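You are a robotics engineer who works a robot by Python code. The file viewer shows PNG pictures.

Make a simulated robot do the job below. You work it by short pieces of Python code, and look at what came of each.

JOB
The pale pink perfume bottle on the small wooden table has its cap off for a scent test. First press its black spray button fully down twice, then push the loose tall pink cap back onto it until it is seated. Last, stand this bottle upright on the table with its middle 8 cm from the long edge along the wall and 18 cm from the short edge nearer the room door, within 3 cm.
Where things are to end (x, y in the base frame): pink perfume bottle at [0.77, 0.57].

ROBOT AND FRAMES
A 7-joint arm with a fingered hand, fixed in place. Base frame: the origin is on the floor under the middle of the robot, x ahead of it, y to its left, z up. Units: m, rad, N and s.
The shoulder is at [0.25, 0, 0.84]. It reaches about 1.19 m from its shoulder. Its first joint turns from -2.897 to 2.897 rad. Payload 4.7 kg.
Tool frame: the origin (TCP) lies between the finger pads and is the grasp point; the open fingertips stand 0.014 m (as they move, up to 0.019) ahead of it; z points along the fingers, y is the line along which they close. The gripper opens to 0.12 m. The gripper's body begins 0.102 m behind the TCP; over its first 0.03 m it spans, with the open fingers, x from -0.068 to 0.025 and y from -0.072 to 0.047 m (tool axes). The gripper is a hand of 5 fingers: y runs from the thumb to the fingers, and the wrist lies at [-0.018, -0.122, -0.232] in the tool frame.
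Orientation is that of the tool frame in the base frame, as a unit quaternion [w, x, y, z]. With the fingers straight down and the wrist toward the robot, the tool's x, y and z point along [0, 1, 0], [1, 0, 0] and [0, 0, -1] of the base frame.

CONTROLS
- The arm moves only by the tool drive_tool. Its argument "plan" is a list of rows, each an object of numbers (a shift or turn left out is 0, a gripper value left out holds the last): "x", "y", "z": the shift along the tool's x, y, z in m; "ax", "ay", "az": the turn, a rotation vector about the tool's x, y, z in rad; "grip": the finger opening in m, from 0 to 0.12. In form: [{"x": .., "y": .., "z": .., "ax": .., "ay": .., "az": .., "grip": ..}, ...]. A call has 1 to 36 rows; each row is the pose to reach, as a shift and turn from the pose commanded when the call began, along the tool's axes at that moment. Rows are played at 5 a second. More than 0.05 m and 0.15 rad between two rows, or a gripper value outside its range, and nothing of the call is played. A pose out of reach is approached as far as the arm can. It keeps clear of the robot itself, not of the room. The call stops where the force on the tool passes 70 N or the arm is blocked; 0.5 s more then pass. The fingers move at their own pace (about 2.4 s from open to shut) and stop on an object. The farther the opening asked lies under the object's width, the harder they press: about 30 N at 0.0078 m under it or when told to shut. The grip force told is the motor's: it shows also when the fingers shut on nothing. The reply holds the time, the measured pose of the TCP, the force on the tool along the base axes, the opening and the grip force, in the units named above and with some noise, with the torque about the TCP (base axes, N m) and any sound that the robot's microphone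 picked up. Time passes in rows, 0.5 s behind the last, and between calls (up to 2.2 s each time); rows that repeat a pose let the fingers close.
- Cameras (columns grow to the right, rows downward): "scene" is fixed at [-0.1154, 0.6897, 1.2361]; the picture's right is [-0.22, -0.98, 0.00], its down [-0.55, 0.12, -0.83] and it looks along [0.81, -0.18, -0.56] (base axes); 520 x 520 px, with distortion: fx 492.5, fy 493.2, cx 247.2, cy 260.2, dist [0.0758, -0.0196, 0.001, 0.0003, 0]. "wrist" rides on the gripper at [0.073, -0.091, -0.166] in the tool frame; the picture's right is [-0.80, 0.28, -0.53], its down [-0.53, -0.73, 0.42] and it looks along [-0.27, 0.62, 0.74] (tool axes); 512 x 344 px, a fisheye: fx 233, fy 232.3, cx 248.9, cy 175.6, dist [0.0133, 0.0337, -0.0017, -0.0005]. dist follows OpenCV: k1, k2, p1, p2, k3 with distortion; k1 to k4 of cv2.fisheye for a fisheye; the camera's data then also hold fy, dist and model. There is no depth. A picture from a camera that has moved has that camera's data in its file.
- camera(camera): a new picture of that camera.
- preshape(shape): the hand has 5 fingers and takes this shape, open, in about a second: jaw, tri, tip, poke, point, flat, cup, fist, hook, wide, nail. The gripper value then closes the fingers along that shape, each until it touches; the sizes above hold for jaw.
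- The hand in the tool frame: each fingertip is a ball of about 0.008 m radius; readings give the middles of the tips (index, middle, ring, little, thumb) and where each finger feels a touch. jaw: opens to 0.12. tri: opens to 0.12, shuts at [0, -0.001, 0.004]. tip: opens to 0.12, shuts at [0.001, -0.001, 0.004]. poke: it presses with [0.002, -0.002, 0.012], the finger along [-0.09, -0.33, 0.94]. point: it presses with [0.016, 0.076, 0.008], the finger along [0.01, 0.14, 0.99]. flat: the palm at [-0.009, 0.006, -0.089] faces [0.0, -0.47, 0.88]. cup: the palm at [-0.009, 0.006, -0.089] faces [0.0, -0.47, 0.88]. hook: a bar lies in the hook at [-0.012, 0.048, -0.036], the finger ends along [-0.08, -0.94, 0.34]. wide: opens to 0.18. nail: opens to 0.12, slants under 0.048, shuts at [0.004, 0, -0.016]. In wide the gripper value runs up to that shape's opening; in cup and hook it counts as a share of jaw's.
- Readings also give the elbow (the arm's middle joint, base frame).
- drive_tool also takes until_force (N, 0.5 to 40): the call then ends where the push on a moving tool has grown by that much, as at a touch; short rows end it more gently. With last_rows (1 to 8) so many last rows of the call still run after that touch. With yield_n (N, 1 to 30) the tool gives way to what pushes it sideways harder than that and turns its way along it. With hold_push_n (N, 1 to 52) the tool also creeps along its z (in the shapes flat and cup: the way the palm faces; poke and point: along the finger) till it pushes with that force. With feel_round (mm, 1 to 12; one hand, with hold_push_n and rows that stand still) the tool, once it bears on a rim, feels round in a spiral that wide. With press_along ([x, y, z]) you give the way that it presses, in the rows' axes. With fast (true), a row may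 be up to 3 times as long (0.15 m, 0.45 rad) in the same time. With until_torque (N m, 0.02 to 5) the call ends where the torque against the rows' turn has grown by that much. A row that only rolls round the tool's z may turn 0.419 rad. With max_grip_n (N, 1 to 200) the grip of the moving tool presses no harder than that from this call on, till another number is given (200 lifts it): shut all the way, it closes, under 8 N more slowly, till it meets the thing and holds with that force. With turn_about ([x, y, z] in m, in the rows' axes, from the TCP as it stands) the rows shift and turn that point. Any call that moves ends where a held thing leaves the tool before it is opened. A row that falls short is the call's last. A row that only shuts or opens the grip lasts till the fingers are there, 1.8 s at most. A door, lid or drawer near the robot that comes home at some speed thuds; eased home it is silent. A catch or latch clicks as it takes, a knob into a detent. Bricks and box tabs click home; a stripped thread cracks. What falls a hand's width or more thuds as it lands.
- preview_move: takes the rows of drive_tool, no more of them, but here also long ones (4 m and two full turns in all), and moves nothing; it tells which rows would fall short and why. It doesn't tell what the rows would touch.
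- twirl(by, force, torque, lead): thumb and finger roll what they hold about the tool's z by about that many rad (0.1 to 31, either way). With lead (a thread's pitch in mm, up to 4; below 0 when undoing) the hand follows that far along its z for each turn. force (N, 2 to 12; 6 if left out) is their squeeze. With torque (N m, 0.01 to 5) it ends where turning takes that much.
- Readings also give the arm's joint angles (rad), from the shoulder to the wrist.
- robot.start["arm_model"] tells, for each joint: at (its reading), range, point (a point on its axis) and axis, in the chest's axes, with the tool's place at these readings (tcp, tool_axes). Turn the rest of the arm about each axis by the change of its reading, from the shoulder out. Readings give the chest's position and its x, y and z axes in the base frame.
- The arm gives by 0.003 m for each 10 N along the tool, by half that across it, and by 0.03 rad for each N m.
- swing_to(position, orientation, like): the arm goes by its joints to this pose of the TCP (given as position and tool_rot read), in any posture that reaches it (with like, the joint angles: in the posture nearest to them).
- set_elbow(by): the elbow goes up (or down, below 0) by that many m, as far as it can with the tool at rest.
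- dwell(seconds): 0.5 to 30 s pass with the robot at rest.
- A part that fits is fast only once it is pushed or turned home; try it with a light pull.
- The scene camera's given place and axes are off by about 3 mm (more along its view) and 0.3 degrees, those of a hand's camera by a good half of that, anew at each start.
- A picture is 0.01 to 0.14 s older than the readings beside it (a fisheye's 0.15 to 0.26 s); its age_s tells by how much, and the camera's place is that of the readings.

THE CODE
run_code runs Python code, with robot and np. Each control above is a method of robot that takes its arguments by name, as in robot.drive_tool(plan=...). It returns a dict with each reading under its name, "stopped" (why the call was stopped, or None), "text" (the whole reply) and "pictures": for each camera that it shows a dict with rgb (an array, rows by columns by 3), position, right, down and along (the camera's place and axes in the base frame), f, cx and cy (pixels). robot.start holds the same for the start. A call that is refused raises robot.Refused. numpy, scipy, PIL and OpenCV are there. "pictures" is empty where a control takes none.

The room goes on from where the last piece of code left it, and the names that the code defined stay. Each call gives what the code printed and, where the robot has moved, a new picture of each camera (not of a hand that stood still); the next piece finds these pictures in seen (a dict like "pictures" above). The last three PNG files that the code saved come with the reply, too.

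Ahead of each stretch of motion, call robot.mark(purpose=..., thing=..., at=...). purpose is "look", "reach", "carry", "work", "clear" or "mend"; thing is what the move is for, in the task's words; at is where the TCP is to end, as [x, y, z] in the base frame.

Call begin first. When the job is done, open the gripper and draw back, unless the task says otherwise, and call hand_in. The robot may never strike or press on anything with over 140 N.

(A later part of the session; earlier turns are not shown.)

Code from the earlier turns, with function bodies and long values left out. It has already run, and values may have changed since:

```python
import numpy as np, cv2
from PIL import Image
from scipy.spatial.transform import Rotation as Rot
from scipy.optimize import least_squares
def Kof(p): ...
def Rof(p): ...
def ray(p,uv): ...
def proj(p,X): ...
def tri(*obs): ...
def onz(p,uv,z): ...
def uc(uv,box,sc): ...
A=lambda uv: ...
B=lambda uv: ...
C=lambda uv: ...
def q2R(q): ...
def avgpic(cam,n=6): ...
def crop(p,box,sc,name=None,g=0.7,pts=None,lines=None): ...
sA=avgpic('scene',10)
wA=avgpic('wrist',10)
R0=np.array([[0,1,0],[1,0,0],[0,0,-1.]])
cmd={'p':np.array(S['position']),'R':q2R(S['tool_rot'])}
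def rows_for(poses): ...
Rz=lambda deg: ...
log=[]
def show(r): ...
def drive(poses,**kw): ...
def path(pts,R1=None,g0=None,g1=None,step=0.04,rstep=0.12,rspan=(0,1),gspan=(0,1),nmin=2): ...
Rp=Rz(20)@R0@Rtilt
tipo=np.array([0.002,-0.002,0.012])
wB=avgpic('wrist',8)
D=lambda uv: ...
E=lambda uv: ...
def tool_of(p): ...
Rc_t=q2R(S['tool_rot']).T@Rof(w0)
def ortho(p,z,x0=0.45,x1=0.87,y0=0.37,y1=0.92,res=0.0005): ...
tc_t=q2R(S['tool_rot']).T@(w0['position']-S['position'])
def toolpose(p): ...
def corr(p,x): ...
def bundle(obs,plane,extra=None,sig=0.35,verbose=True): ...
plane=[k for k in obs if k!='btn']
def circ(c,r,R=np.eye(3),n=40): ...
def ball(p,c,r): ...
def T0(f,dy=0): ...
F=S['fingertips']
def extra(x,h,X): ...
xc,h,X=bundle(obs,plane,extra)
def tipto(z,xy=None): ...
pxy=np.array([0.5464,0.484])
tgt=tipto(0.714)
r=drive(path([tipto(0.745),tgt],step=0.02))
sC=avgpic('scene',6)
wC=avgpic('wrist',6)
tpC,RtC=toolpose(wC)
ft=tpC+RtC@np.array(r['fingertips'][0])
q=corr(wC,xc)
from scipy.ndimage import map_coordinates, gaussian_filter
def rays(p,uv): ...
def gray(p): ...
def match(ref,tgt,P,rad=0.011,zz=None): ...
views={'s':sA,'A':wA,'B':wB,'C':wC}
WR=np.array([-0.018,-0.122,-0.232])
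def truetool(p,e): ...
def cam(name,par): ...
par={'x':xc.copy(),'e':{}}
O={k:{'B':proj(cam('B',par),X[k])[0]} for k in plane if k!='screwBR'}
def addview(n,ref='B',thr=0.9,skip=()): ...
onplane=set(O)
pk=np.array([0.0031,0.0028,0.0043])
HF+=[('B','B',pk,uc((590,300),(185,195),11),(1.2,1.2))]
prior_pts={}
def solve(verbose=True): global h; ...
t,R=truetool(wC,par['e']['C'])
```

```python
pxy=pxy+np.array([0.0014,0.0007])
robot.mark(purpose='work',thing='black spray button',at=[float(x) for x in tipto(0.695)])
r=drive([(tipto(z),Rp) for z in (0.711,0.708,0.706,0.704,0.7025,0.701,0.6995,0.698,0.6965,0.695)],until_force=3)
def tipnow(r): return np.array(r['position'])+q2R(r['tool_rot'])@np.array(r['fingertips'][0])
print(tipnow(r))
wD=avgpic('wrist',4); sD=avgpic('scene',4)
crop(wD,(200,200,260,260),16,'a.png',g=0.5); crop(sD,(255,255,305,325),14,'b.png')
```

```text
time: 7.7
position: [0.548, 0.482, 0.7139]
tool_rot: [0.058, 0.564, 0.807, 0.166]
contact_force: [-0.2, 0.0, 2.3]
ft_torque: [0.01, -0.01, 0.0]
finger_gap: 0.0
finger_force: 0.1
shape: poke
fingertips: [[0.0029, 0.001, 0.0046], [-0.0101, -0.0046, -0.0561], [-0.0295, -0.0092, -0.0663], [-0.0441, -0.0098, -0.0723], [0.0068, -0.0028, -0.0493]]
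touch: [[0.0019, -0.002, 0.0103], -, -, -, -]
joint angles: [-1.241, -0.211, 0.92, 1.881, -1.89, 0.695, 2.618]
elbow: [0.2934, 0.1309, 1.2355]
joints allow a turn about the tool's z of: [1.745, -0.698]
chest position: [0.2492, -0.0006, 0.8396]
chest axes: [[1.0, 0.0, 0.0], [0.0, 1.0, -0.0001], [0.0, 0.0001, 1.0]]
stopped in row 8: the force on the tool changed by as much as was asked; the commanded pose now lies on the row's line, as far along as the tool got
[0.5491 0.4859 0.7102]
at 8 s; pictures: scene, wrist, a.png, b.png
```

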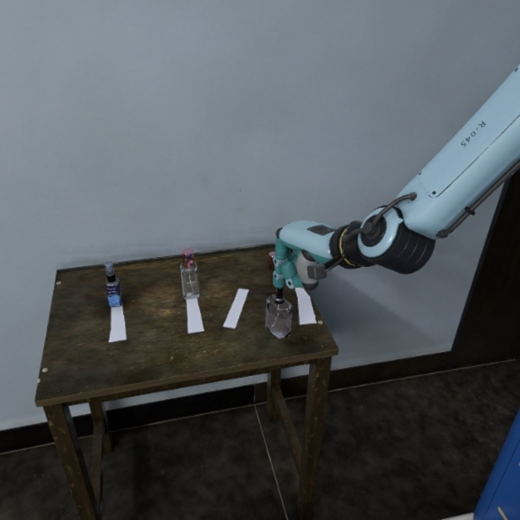

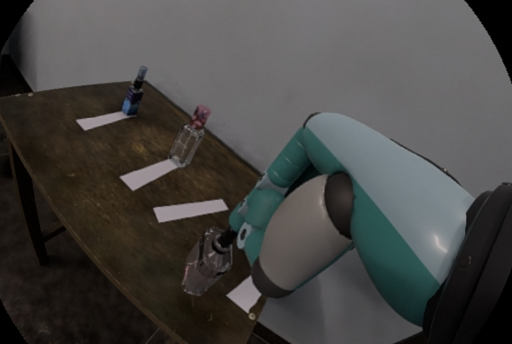

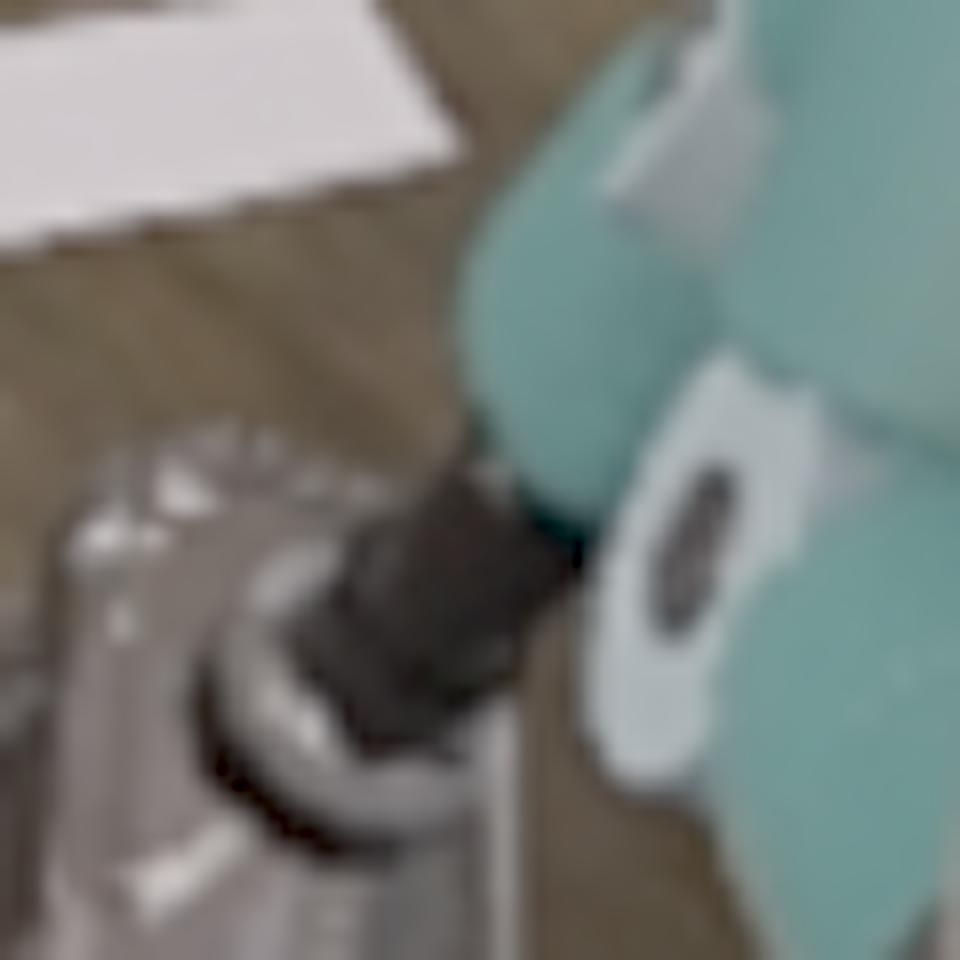

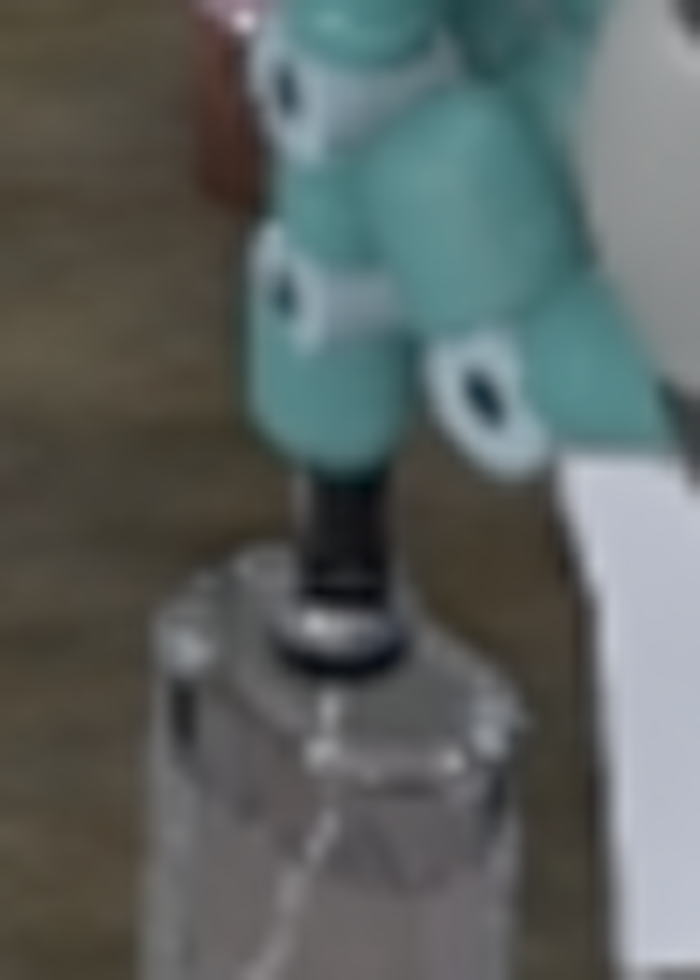

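```python
def drive(poses,**kw):
    rows=rows_for(poses); start=(cmd['p'].copy(),cmd['R'].copy())
    r=robot.drive_tool(plan=rows,**kw); log.append(r)
    if r['stopped'] is None:
        cmd['p']=np.array(poses[-1][0],float);cmd['R']=np.array(poses[-1][1])
    else:
        al=[start]+[(np.array(P[0],float),P[1]) for P in poses]; m=np.array(r['position']); best=None
        for a,b in zip(al,al[1:]):
            d=b[0]-a[0]; u=np.clip((m-a[0])@d/max(d@d,1e-12),0,1); c=a[0]+u*d; e=np.linalg.norm(c-m)
            if best is None or e<best[0]: best=(e,c,a[1]@Rot.from_rotvec(u*Rot.from_matrix(a[1].T@b[1]).as_rotvec()).as_matrix())
        cmd['p'],cmd['R']=best[1],best[2]
    print('\n'.join(l for l in r['text'].split('\n') if not l.startswith(('chest','elbow','shape')))); return r
cmd['p']=np.array([*tipto(0.7)[:2],r['position'][2]]); cmd['R']=Rp
z0=cmd['p'][2]; pc=cmd['p'].copy()
r=drive([(pc-[0,0,0.002*i],Rp) for i in range(1,8)],until_force=13)
print(tipnow(r))
wE=avgpic('wrist',4); sE=avgpic('scene',4)
crop(wE,(200,200,260,260),16,'a.png',g=0.5); crop(sE,(255,255,305,325),14,'b.png')
```

```text
time: 9.8
position: [0.548, 0.482, 0.7111]
tool_rot: [0.058, 0.565, 0.806, 0.166]
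contact_force: [-1.4, -1.6, 7.7]
ft_torque: [0.02, -0.03, 0.01]
finger_gap: 0.0
finger_force: 0.2
fingertips: [[0.0029, 0.001, 0.0046], [-0.0101, -0.0046, -0.0561], [-0.0295, -0.0092, -0.0663], [-0.0441, -0.0098, -0.0723], [0.0071, -0.0045, -0.0493]]
touch: [[0.0028, -0.0016, 0.009], -, -, -, -]
joint angles: [-1.243, -0.213, 0.932, 1.876, -1.894, 0.698, 2.625]
joints allow a turn about the tool's z of: [1.745, -0.698]
heard: click
stopped in row 7: the force on the tool changed by as much as was asked; the commanded pose now lies on the row's line, as far along as the tool got
[0.5492 0.4859 0.7074]
at 10 s; pictures: scene, wrist, a.png, b.png
```

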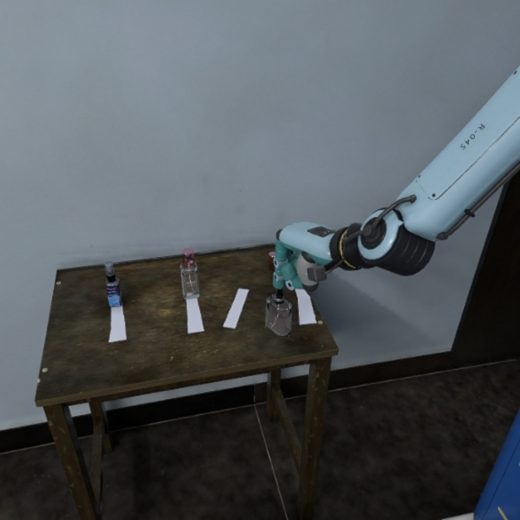

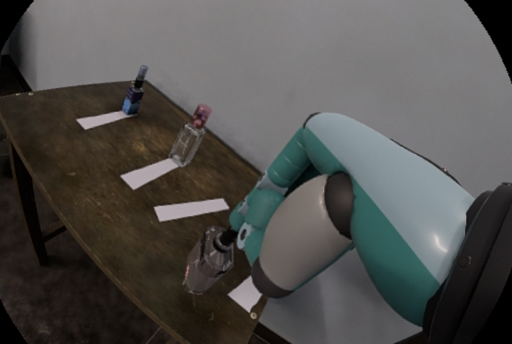

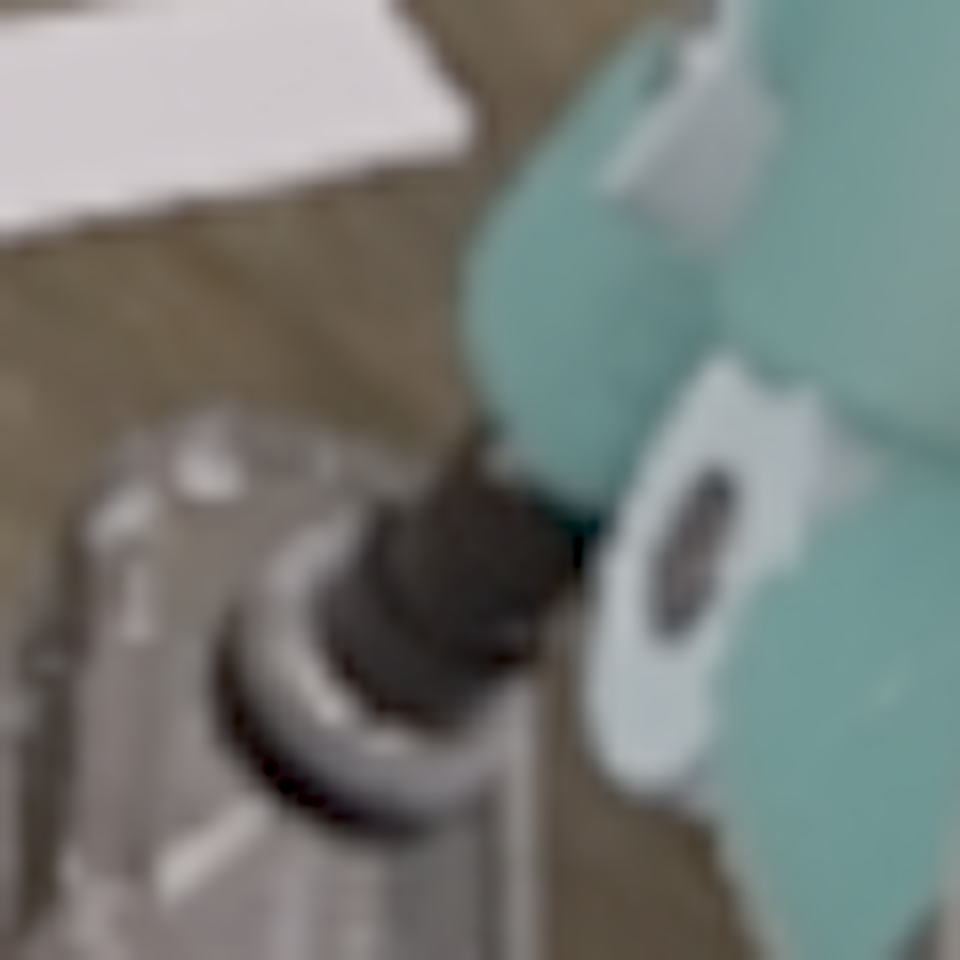

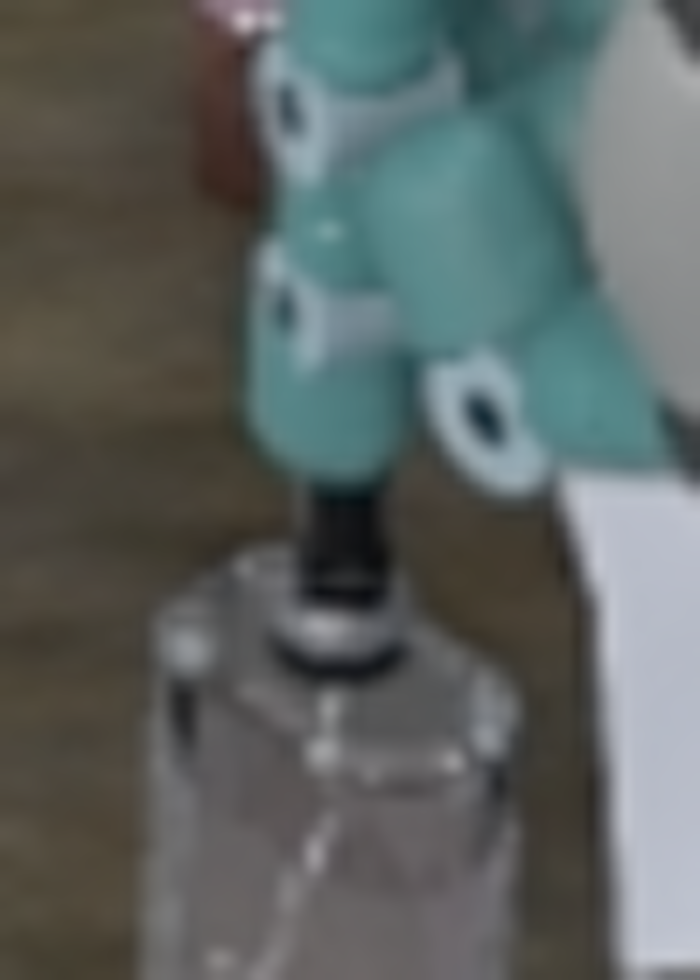

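```python
pc=cmd['p'].copy(); print(pc)
r=drive([(pc-[0,0,d],Rp) for d in (0.003,0.0055,0.0055,0.0055)])
print(tipnow(r))
wF=avgpic('wrist',4); sF=avgpic('scene',4)
crop(wF,(200,200,260,260),16,'a.png',g=0.5); crop(sF,(255,255,305,325),14,'b.png')
```

```text
[0.5469 0.4811 0.7111]
time: 11.0
position: [0.5461, 0.481, 0.7075]
tool_rot: [0.057, 0.565, 0.806, 0.168]
contact_force: [-0.4, -0.4, 13.4]
mean force: [-0.12, -0.23, 13.04]
ft_torque: [0.02, -0.03, -0.03]
finger_gap: 0.0
finger_force: 0.1
fingertips: [[0.0029, 0.001, 0.0046], [-0.0101, -0.0046, -0.0561], [-0.0295, -0.0092, -0.0663], [-0.0441, -0.0098, -0.0723], [0.0071, -0.0045, -0.0493]]
touch: [[0.0024, -0.0008, 0.0085], -, -, -, -]
joint angles: [-1.243, -0.215, 0.944, 1.871, -1.904, 0.702, 2.639]
joints allow a turn about the tool's z of: [1.745, -0.698]
[0.5473 0.485  0.7038]
at 11 s; pictures: scene, wrist, a.png, b.png
```

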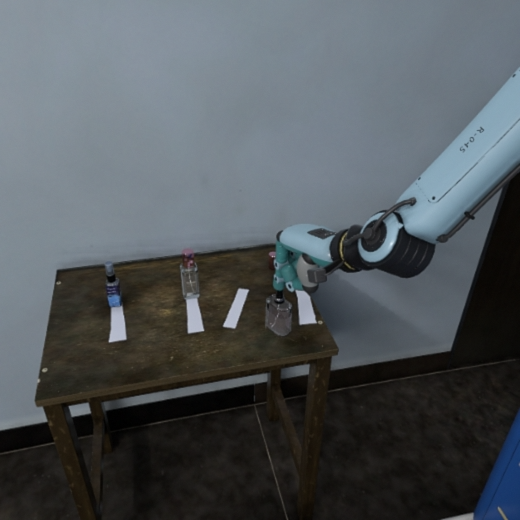

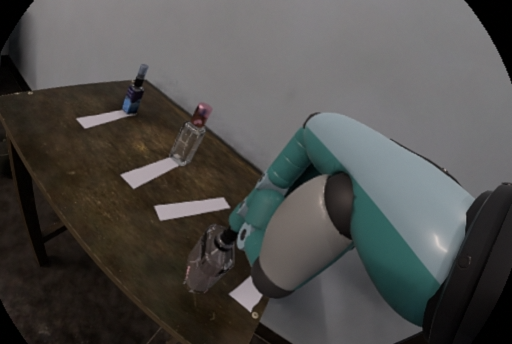

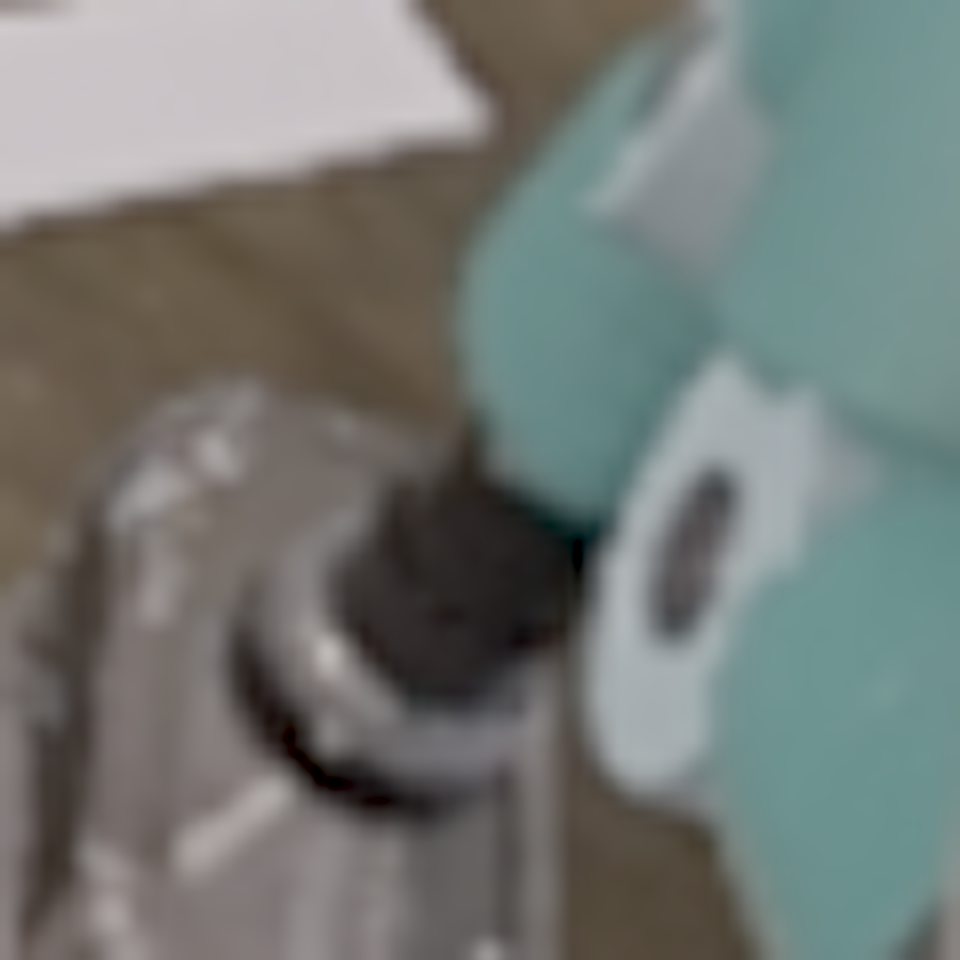

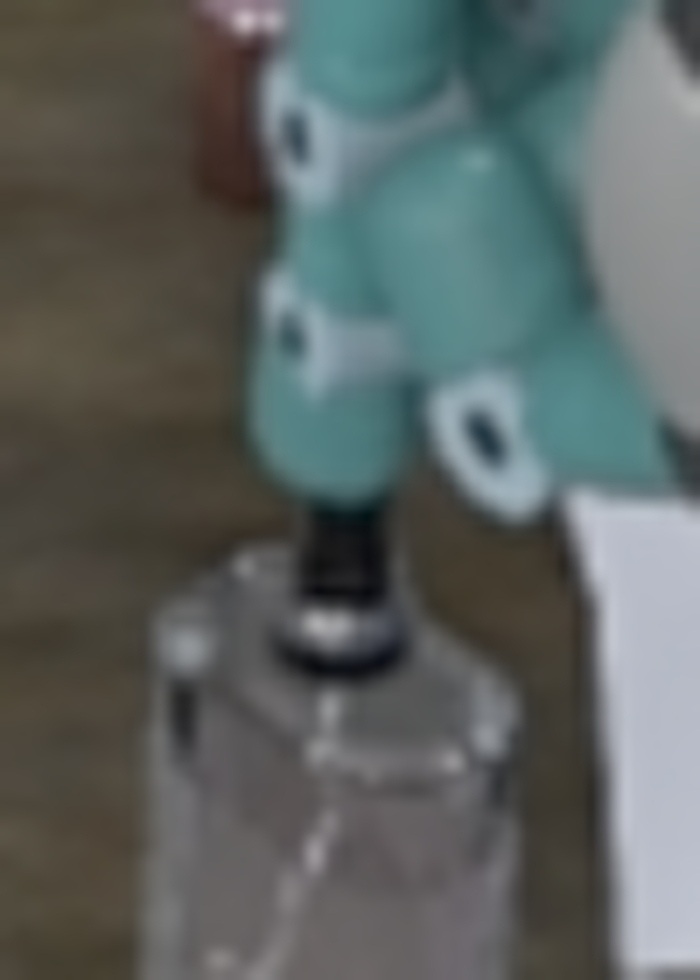

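```python
pc=cmd['p'].copy(); print(pc)
r=drive([(pc-[0,0,d],Rp) for d in (0.002,0.004,0.004,0.004)])
print(tipnow(r))
wG=avgpic('wrist',4); sG=avgpic('scene',4)
crop(wG,(200,200,260,260),16,'a.png',g=0.5); crop(sG,(255,255,305,325),14,'b.png')
```

```text
[0.5469 0.4811 0.7056]
time: 12.4
position: [0.5463, 0.4815, 0.7072]
tool_rot: [0.057, 0.566, 0.805, 0.17]
contact_force: [-0.5, -1.7, 18.8]
mean force: [-0.59, -1.27, 18.11]
ft_torque: [0.04, -0.01, 0.03]
finger_gap: 0.0
finger_force: 0.1
fingertips: [[0.0029, 0.001, 0.0046], [-0.0101, -0.0046, -0.0561], [-0.0295, -0.0092, -0.0663], [-0.0441, -0.0098, -0.0723], [0.0071, -0.0045, -0.0493]]
touch: [[0.0022, -0.0009, 0.009], -, -, -, -]
joint angles: [-1.243, -0.215, 0.948, 1.869, -1.909, 0.705, 2.646]
joints allow a turn about the tool's z of: [1.745, -0.698]
[0.5475 0.4855 0.7035]
at 12 s; pictures: scene, wrist, a.png, b.png
```

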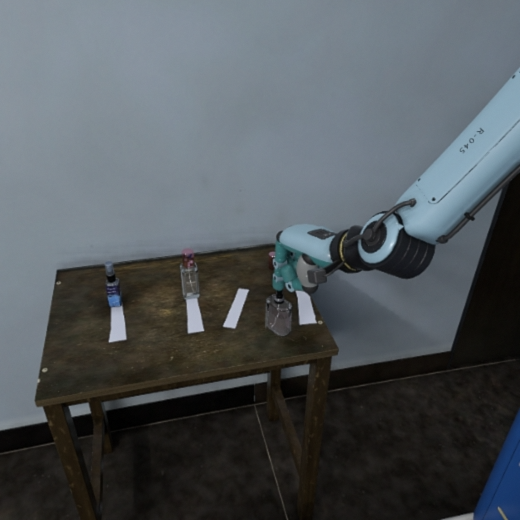

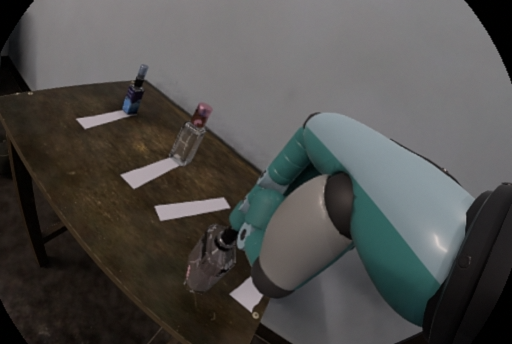

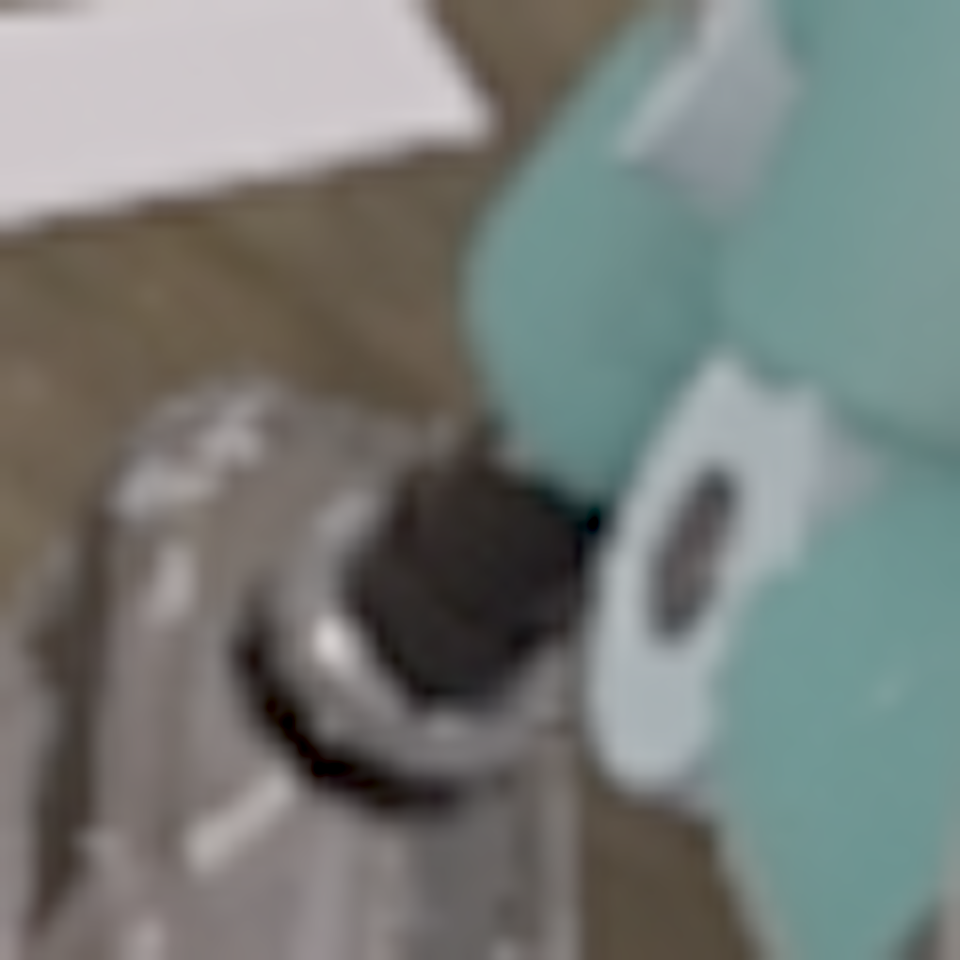

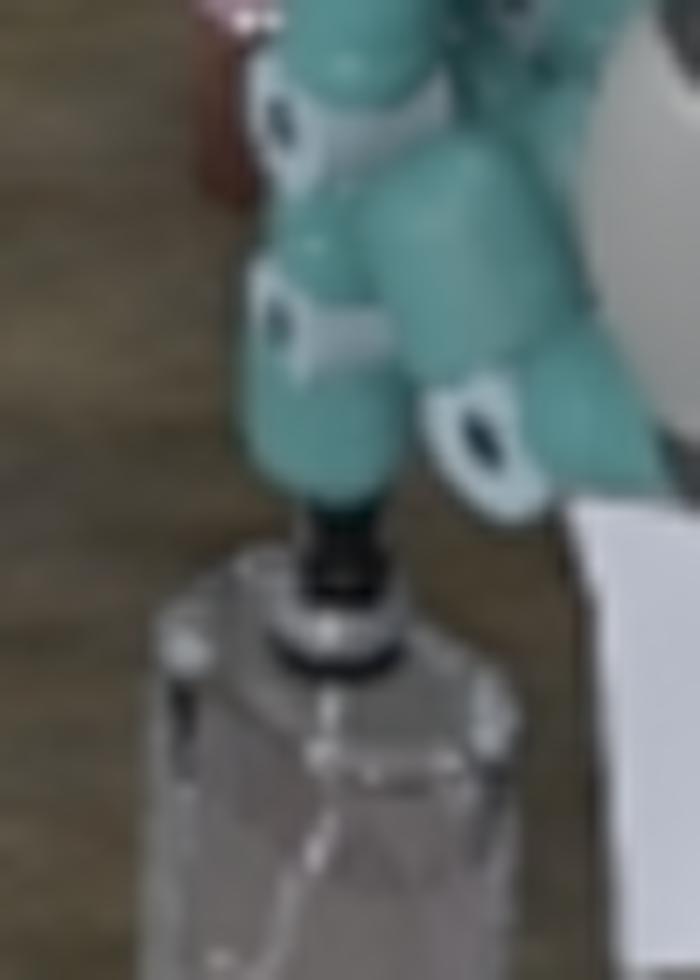

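```python
pc=cmd['p'].copy(); print(pc)
r=drive([(pc+[0,0,d],Rp) for d in (0.007,0.015,0.020,0.020,0.015,0.010,0.006,0.003,0.0008,0.0008,0.0008)])
print(tipnow(r))
wG=avgpic('wrist',4); sG=avgpic('scene',4)
crop(wG,(200,200,260,260),16,'a.png',g=0.5); crop(sG,(255,255,305,325),14,'b.png')
```

```text
[0.5469 0.4811 0.7016]
time: 15.2
position: [0.5476, 0.4832, 0.711]
tool_rot: [0.059, 0.565, 0.805, 0.172]
contact_force: [-2.6, -2.8, 22.2]
mean force: [-2.95, -2.62, 21.27]
ft_torque: [0.11, -0.13, -0.02]
finger_gap: 0.0
finger_force: 0.1
fingertips: [[0.0029, 0.001, 0.0046], [-0.0101, -0.0046, -0.0561], [-0.0295, -0.0092, -0.0663], [-0.0441, -0.0098, -0.0723], [0.0071, -0.0045, -0.0493]]
touch: [[0.0013, 0.004, 0.0116], -, -, -, -]
joint angles: [-1.246, -0.223, 0.955, 1.866, -1.906, 0.707, 2.641]
joints allow a turn about the tool's z of: [1.745, -0.698]
heard: click
[0.5488 0.4872 0.7073]
at 15 s; pictures: scene, wrist, a.png, b.png
```

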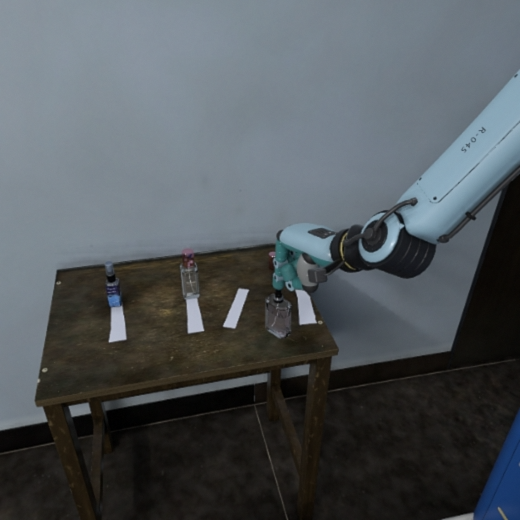

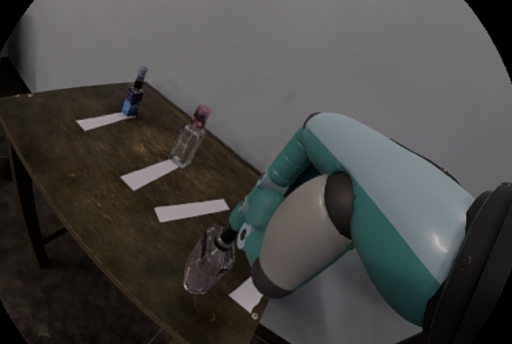

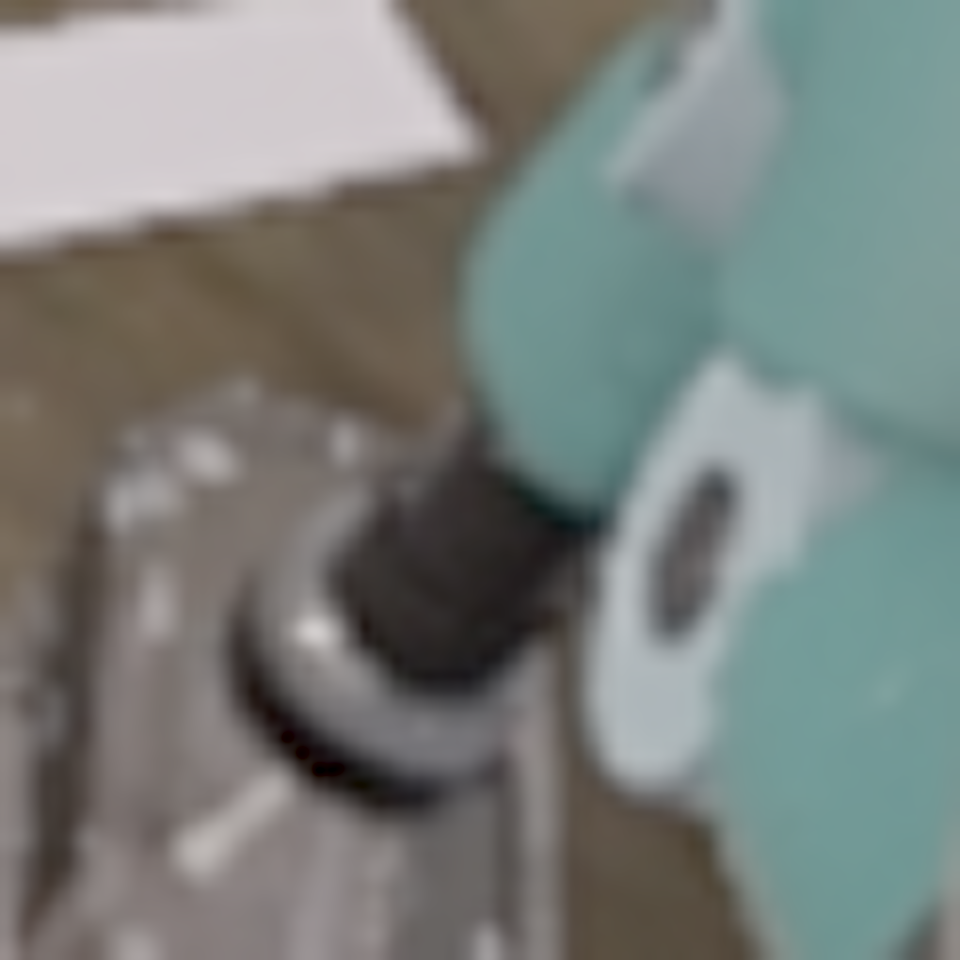

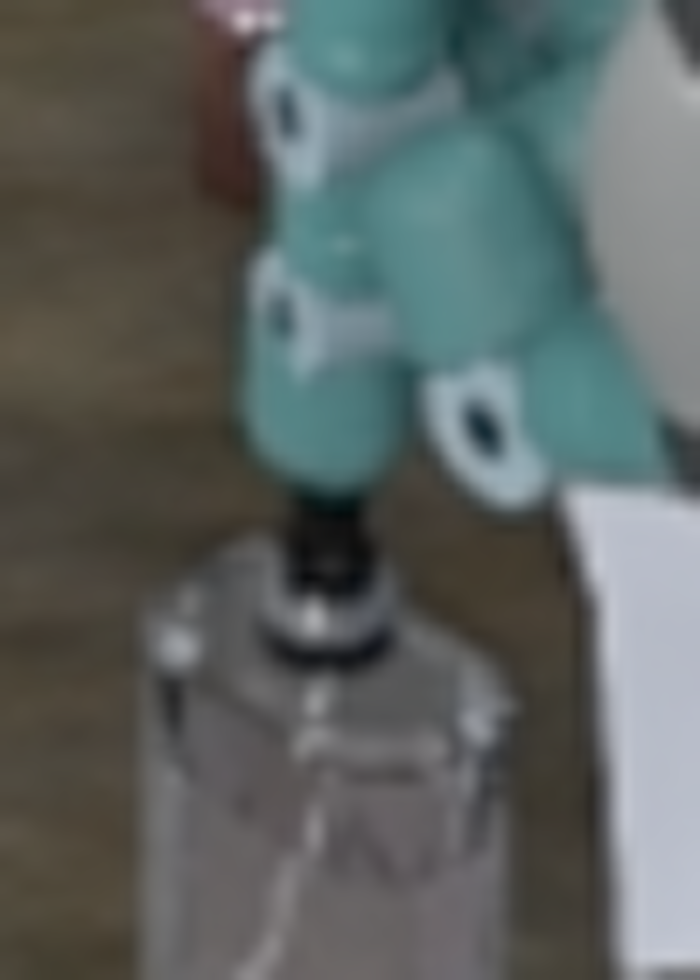

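```python
O['captop']={'s':np.array(B((392,172))[1]),'A':np.array(C((987,509))[1])}
prior_pts['btn']=(np.array([0.548,0.484,0.7033]),np.array([0.01,0.01,0.001]))
solve(False)
def cyl(c,r,z0,z1,p):
    d=np.array([c[0],c[1],0])-np.array([*p['position'][:2],0]);d/=np.linalg.norm(d);n=np.array([-d[1],d[0],0])
    a=np.array([c[0],c[1],z0]);b=np.array([c[0],c[1],z1])
    return [circ(a,r),circ(b,r),np.array([a+r*n,b+r*n]),np.array([a-r*n,b-r*n])]
c=X['captop']
q=cam('s',par); crop(q,(258,245,288,275),28,'a.png',lines=cyl(c,0.0095,h,c[2],q))
q=cam('A',par); crop(q,(182,135,210,163),28,'b.png',g=0.6,lines=cyl(c,0.0095,h,c[2],q))
for yaw in (40,55,70,85):
    Rc=Rz(yaw)@R0
    print(yaw,robot.preview_move(plan=rows_for([([0.56,0.48,0.77],Rp),([c[0],c[1],0.74],Rc),([c[0],c[1],0.63],Rc),([c[0],c[1],0.72],Rc),([0.548,0.484,0.76],Rc),([0.548,0.484,0.70],Rc)]))['text'])
```

```text
cost 15.7 dof 116 h 0.6009 x [ 0.001   0.0009 -0.0012 -0.006  -0.003   0.001   0.0012  0.0014  0.0029 -0.0016  0.003  -0.0015]
A [-0.     -0.0004  0.0001 -0.0005 -0.0003 -0.0018] tcp [0.446  0.3808 0.9577] given [0.4459 0.3815 0.9576]
B [ 0.      0.0008 -0.0009 -0.004  -0.0018 -0.0005] tcp [0.5379 0.4833 0.7829] given [0.5375 0.4833 0.7838]
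C [ 0.0001 -0.0002  0.0013  0.0007 -0.0012 -0.0004] tcp [0.5461 0.4791 0.7261] given [0.5457 0.4793 0.7245]
btn [0.5483 0.4836 0.703 ] [0.0017 0.001  0.0009] {'s': [-0.0, -0.0], 'A': [0.1, 0.2], 'B': [-0.2, 0.0], 'C': [0.2, -0.1]}
captop [0.7498 0.4394 0.6377] [0.0036 0.0015 0.0028] {'s': [-0.0, -0.0], 'A': [0.0, 0.0]}
40 would fall short: row 2 (row 2: the arm can't take that pose from this posture; short by 0.011 m and 0.035 rad; another posture of the arm reaches the last pose)
fingertips at the last pose, as now bent (base frame): [[0.547, 0.487, 0.693], [0.552, 0.474, 0.753], [0.561, 0.455, 0.763], [0.569, 0.444, 0.77], [0.541, 0.487, 0.746]]
55 every row is in reach
fingertips at the last pose, as now bent (base frame): [[0.547, 0.487, 0.693], [0.554, 0.475, 0.753], [0.568, 0.459, 0.763], [0.579, 0.451, 0.77], [0.541, 0.485, 0.746]]
70 every row is in reach
fingertips at the last pose, as now bent (base frame): [[0.546, 0.486, 0.693], [0.557, 0.477, 0.753], [0.574, 0.465, 0.763], [0.586, 0.459, 0.77], [0.541, 0.483, 0.746]]
85 every row is in reach
fingertips at the last pose, as now bent (base frame): [[0.546, 0.485, 0.693], [0.558, 0.479, 0.753], [0.578, 0.472, 0.763], [0.592, 0.47, 0.77], [0.541, 0.481, 0.746]]
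at 15 s; pictures: scene, wrist, a.png, b.png
```

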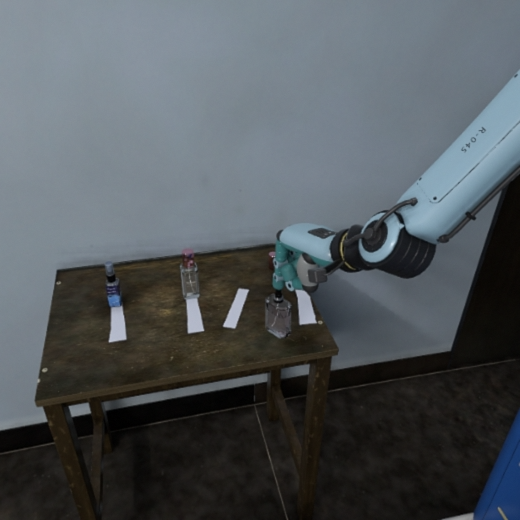

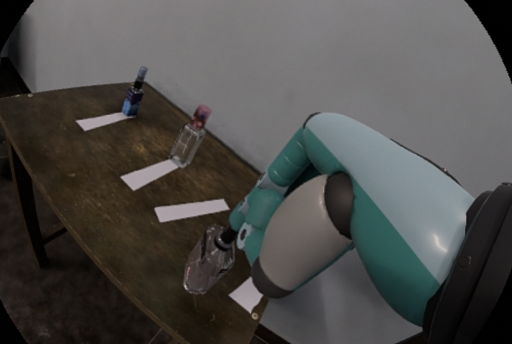

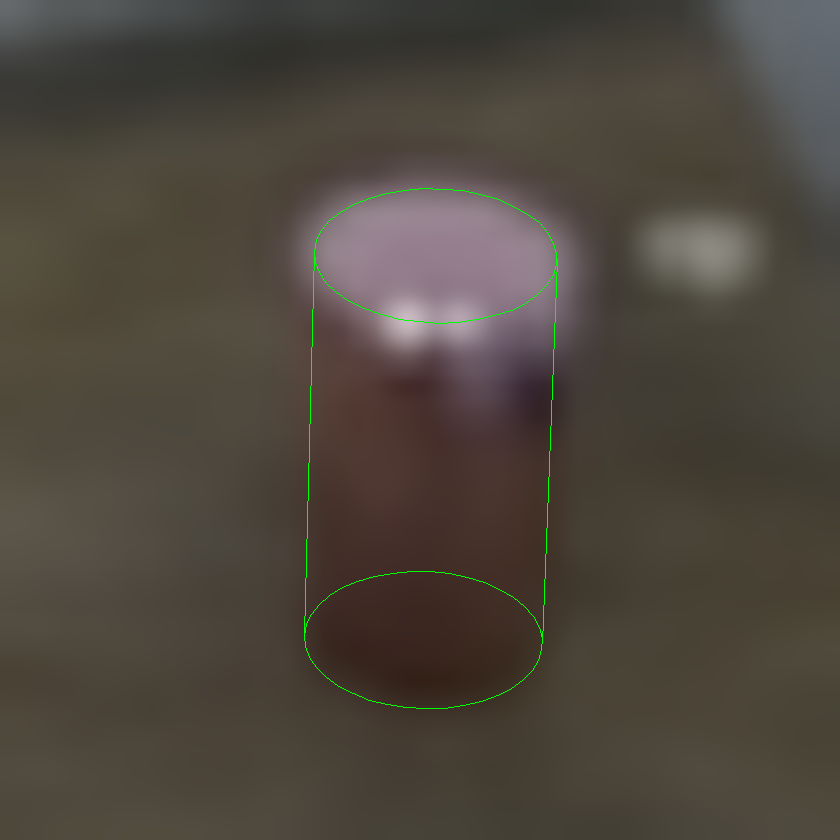

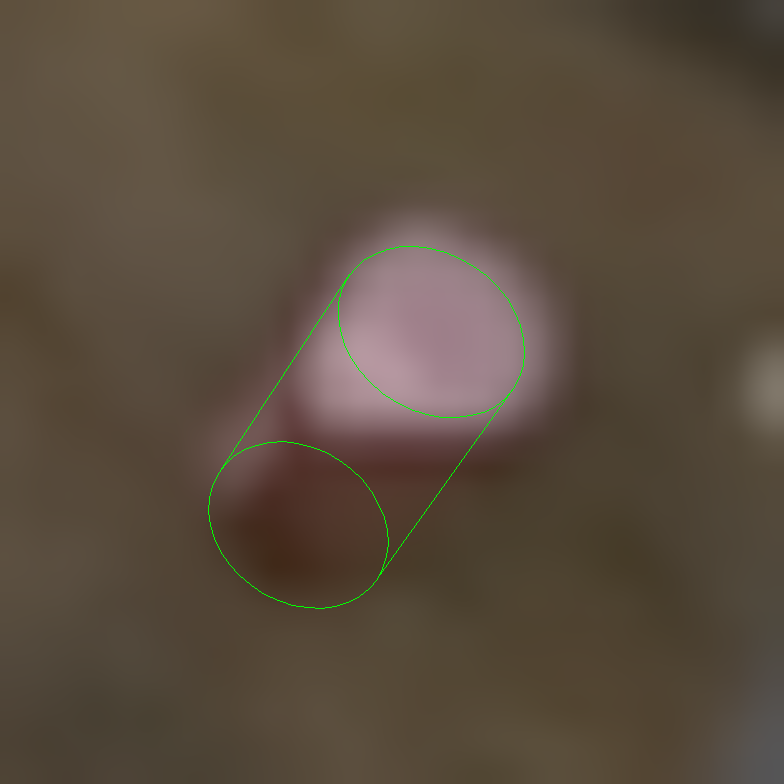

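```python
def box_lines(c,ang,a,b,z0,z1,ch=0.005):
    u=np.array([np.cos(ang),np.sin(ang),0]);v=np.array([-u[1],u[0],0])
    pp=[(a,b-ch),(a-ch,b),(-a+ch,b),(-a,b-ch),(-a,-b+ch),(-a+ch,-b),(a-ch,-b),(a,-b+ch),(a,b-ch)]
    L=[np.array([np.array([c[0],c[1],z])+x*u+y*v for x,y in pp]) for z in (z0,z1)]
    return L+[np.array([L[0][i],L[1][i]]) for i in range(8)]
bc=X['btn']; ims=[]
for n,box,sc in (('s',(255,280,305,345),10),('A',(125,173,165,225),12.5),('B',(165,245,225,315),9.28),('C',(170,222,240,305),7.83)):
    q=cam(n,par); a=crop(q,box,sc,g=0.6,lines=box_lines(bc,np.radians(30),0.031,0.016,h,0.672)); ims.append(a[:648])
Image.fromarray(np.vstack([np.hstack(ims[:2]),np.hstack(ims[2:])[:,:1000]])).save('a.png')
for n,uv in (('s',A((149,181))[1]),('s',B((478,85))[1]),('A',C((445,52))[1]),('A',C((1092,485))[1]),('s',A((1273,497))[1]),('B',D((706,82))[1])): print(n,onz(cam(n,par),uv,h))
print('pink2',tri((cam('s',par),A((672,108))[1]),(cam('A',par),C((648,284))[1]),(cam('B',par),D((957,288))[1])))
print('blue',tri((cam('s',par),A((355,155))[1]),(cam('A',par),C((418,135))[1]),(cam('B',par),D((687,72))[1])))
Rc=Rz(-60)@R0
print(robot.preview_move(plan=rows_for([([0.56,0.48,0.77],Rp),([c[0],c[1],0.74],Rc),([c[0],c[1],0.63],Rc),([c[0],c[1],0.72],Rc),([0.548,0.484,0.76],Rc),([0.548,0.484,0.65],Rc),([0.77,0.57,0.72],Rc),([0.77,0.57,0.65],Rc)]))['text'])
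```

```text
s [0.8467 0.906  0.6009]
s [0.8386 0.3908 0.6009]
A [0.8462 0.9035 0.6009]
A [0.8405 0.3926 0.6009]
s [0.4786 0.3909 0.6009]
B [0.8458 0.9045 0.6009]
pink2 (array([0.6915, 0.6299, 0.7096]), [0.0011, 0.0006, 0.0005])
blue (array([0.697 , 0.7802, 0.7005]), [0.0005, 0.0007, 0.0005])
every row is in reach
fingertips at the last pose, as now bent (base frame): [[0.774, 0.571, 0.643], [0.76, 0.568, 0.703], [0.74, 0.563, 0.713], [0.728, 0.556, 0.72], [0.775, 0.577, 0.696]]
at 15 s; pictures: scene, wrist, a.png
```

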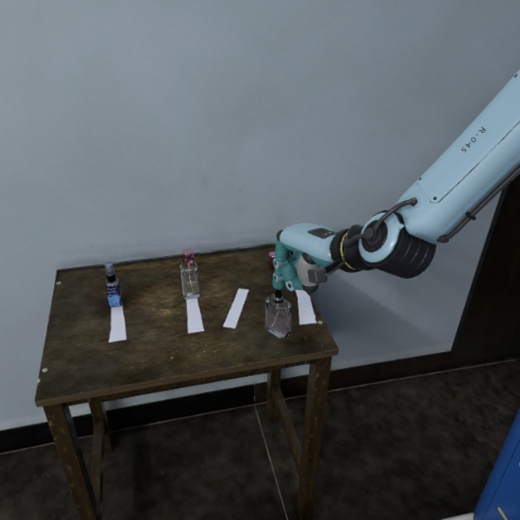

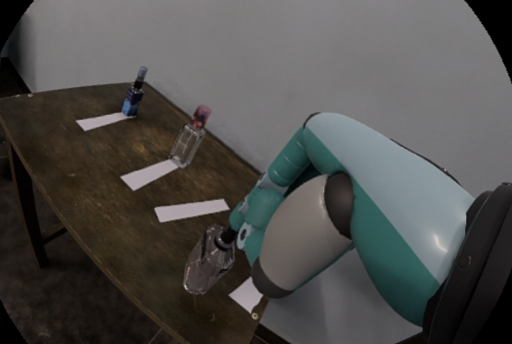

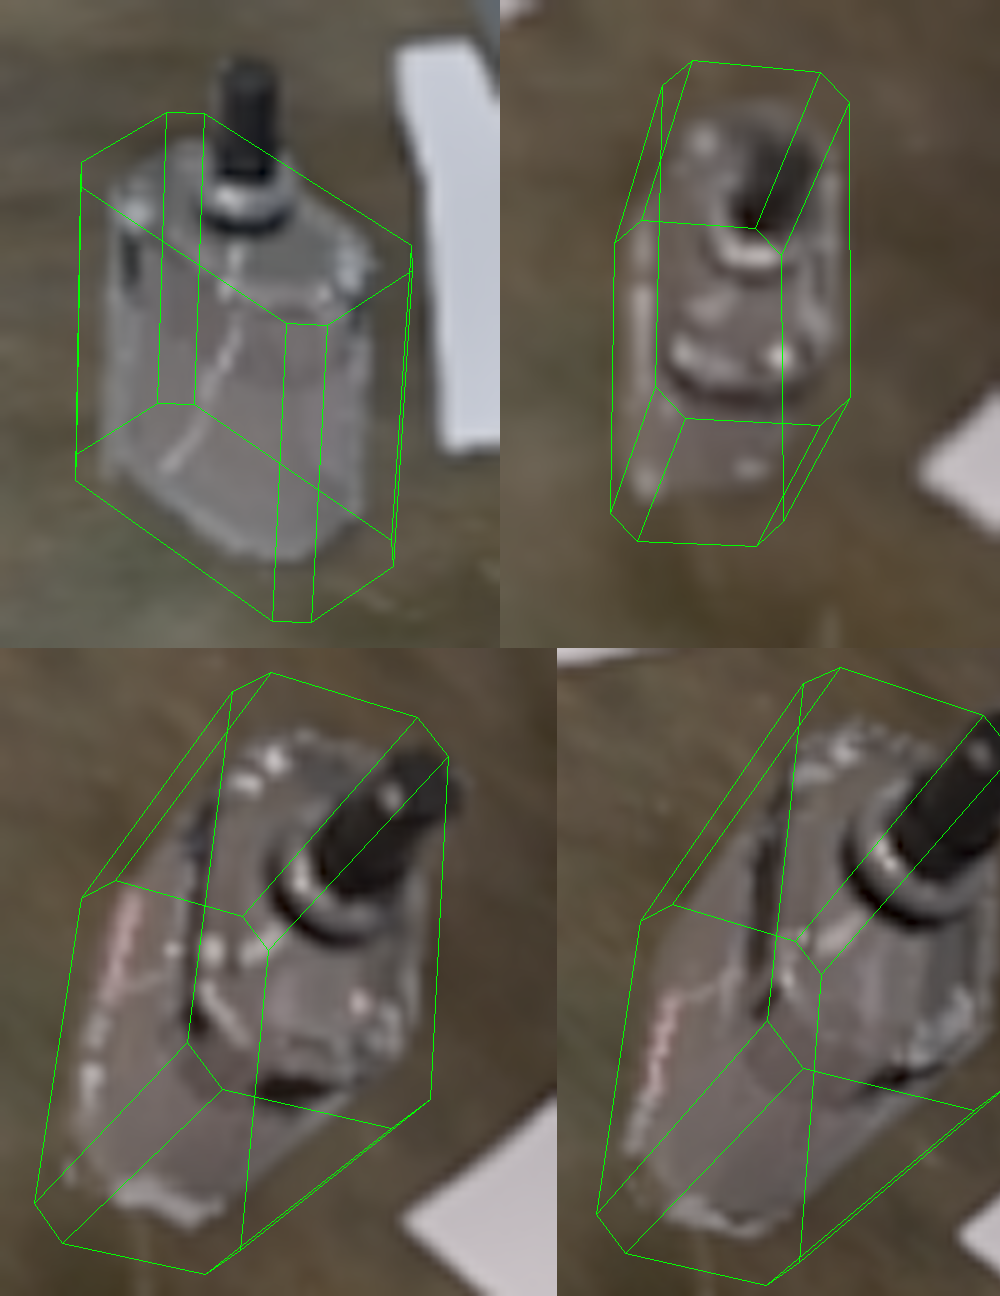

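```python
cap=X['captop'].copy()
pc=cmd['p'].copy()
rel=[(pc+[0,0,d],Rp) for d in (0.003,0.006,0.009,0.012,0.016,0.022)]
save=dict(cmd); cmd['p']=rel[-1][0]
tgt=np.array([cap[0]+0.002,cap[1]+0.001,0.685])
rest=path([cmd['p']+[0,0,0.07],tgt+[-0.04,0.01,0.10],tgt],Rc,rspan=(0.1,1.0),rstep=0.14)
cmd.update(save); print(len(rest)); print(np.array([p[0] for p in rest]))
robot.mark(purpose='clear',thing='black spray button',at=[float(x) for x in rel[-1][0]])
r=drive(rel)
robot.mark(purpose='reach',thing='loose tall pink cap',at=[float(x) for x in tgt])
r=drive(rest)
r=robot.preshape(shape='tri'); print(r['text'])
```

```text
18
[[0.547  0.4811 0.7268]
 [0.5479 0.4809 0.7334]
 [0.5517 0.4802 0.7432]
 [0.5604 0.4786 0.7537]
 [0.5743 0.476  0.7623]
 [0.5918 0.4726 0.7677]
 [0.6117 0.4688 0.7697]
 [0.6327 0.4648 0.7687]
 [0.6539 0.4607 0.7646]
 [0.6745 0.4567 0.7579]
 [0.6935 0.4529 0.7489]
 [0.7104 0.4495 0.738 ]
 [0.7244 0.4465 0.7259]
 [0.7353 0.4442 0.7137]
 [0.7431 0.4425 0.7024]
 [0.7481 0.4413 0.6933]
 [0.7509 0.4406 0.6872]
 [0.7518 0.4404 0.685 ]]
time: 16.9
position: [0.5476, 0.4817, 0.7199]
tool_rot: [0.057, 0.565, 0.806, 0.165]
contact_force: [1.1, 0.6, -0.3]
ft_torque: [0.0, 0.0, 0.02]
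finger_gap: 0.0
finger_force: 0.1
fingertips: [[0.0029, 0.001, 0.0046], [-0.0101, -0.0046, -0.0561], [-0.0295, -0.0092, -0.0663], [-0.0441, -0.0098, -0.0723], [0.0071, -0.0045, -0.0493]]
joint angles: [-1.241, -0.232, 0.925, 1.878, -1.868, 0.689, 2.59]
joints allow a turn about the tool's z of: [1.745, -0.698]
time: 21.0
position: [0.7522, 0.4407, 0.68]
tool_rot: [-0.003, 0.966, 0.257, 0.001]
contact_force: [-0.2, -0.8, 0.2]
ft_torque: [0.0, -0.01, 0.01]
finger_gap: 0.0
finger_force: 0.1
fingertips: [[0.0032, 0.0001, 0.0029], [-0.0101, -0.0046, -0.0561], [-0.0295, -0.0092, -0.0663], [-0.0441, -0.0098, -0.0723], [0.0071, -0.0045, -0.0493]]
joint angles: [-0.901, 0.449, 0.511, 1.325, -0.639, 1.204, 2.295]
joints allow a turn about the tool's z of: [1.047, -4.363]
time: 21.9
position: [0.7523, 0.4408, 0.6798]
tool_rot: [-0.003, 0.966, 0.259, 0.001]
contact_force: [0.2, -0.1, -0.2]
ft_torque: [0.0, -0.01, -0.01]
finger_gap: 0.1153
finger_force: 0.1
shape: tri
fingertips: [[0.0097, 0.0667, 0.0044], [-0.0105, 0.0646, 0.0049], [-0.0295, -0.0092, -0.0663], [-0.0441, -0.0098, -0.0723], [-0.0006, -0.0667, 0.0031]]
joint angles: [-0.901, 0.449, 0.511, 1.325, -0.639, 1.204, 2.293]
elbow: [0.4576, 0.26, 1.1641]
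chest position: [0.2493, -0.0006, 0.8396]
chest axes: [[1.0, 0.0, -0.0001], [0.0, 1.0, -0.0002], [0.0001, 0.0002, 1.0]]
at 22 s; pictures: scene, wrist
```

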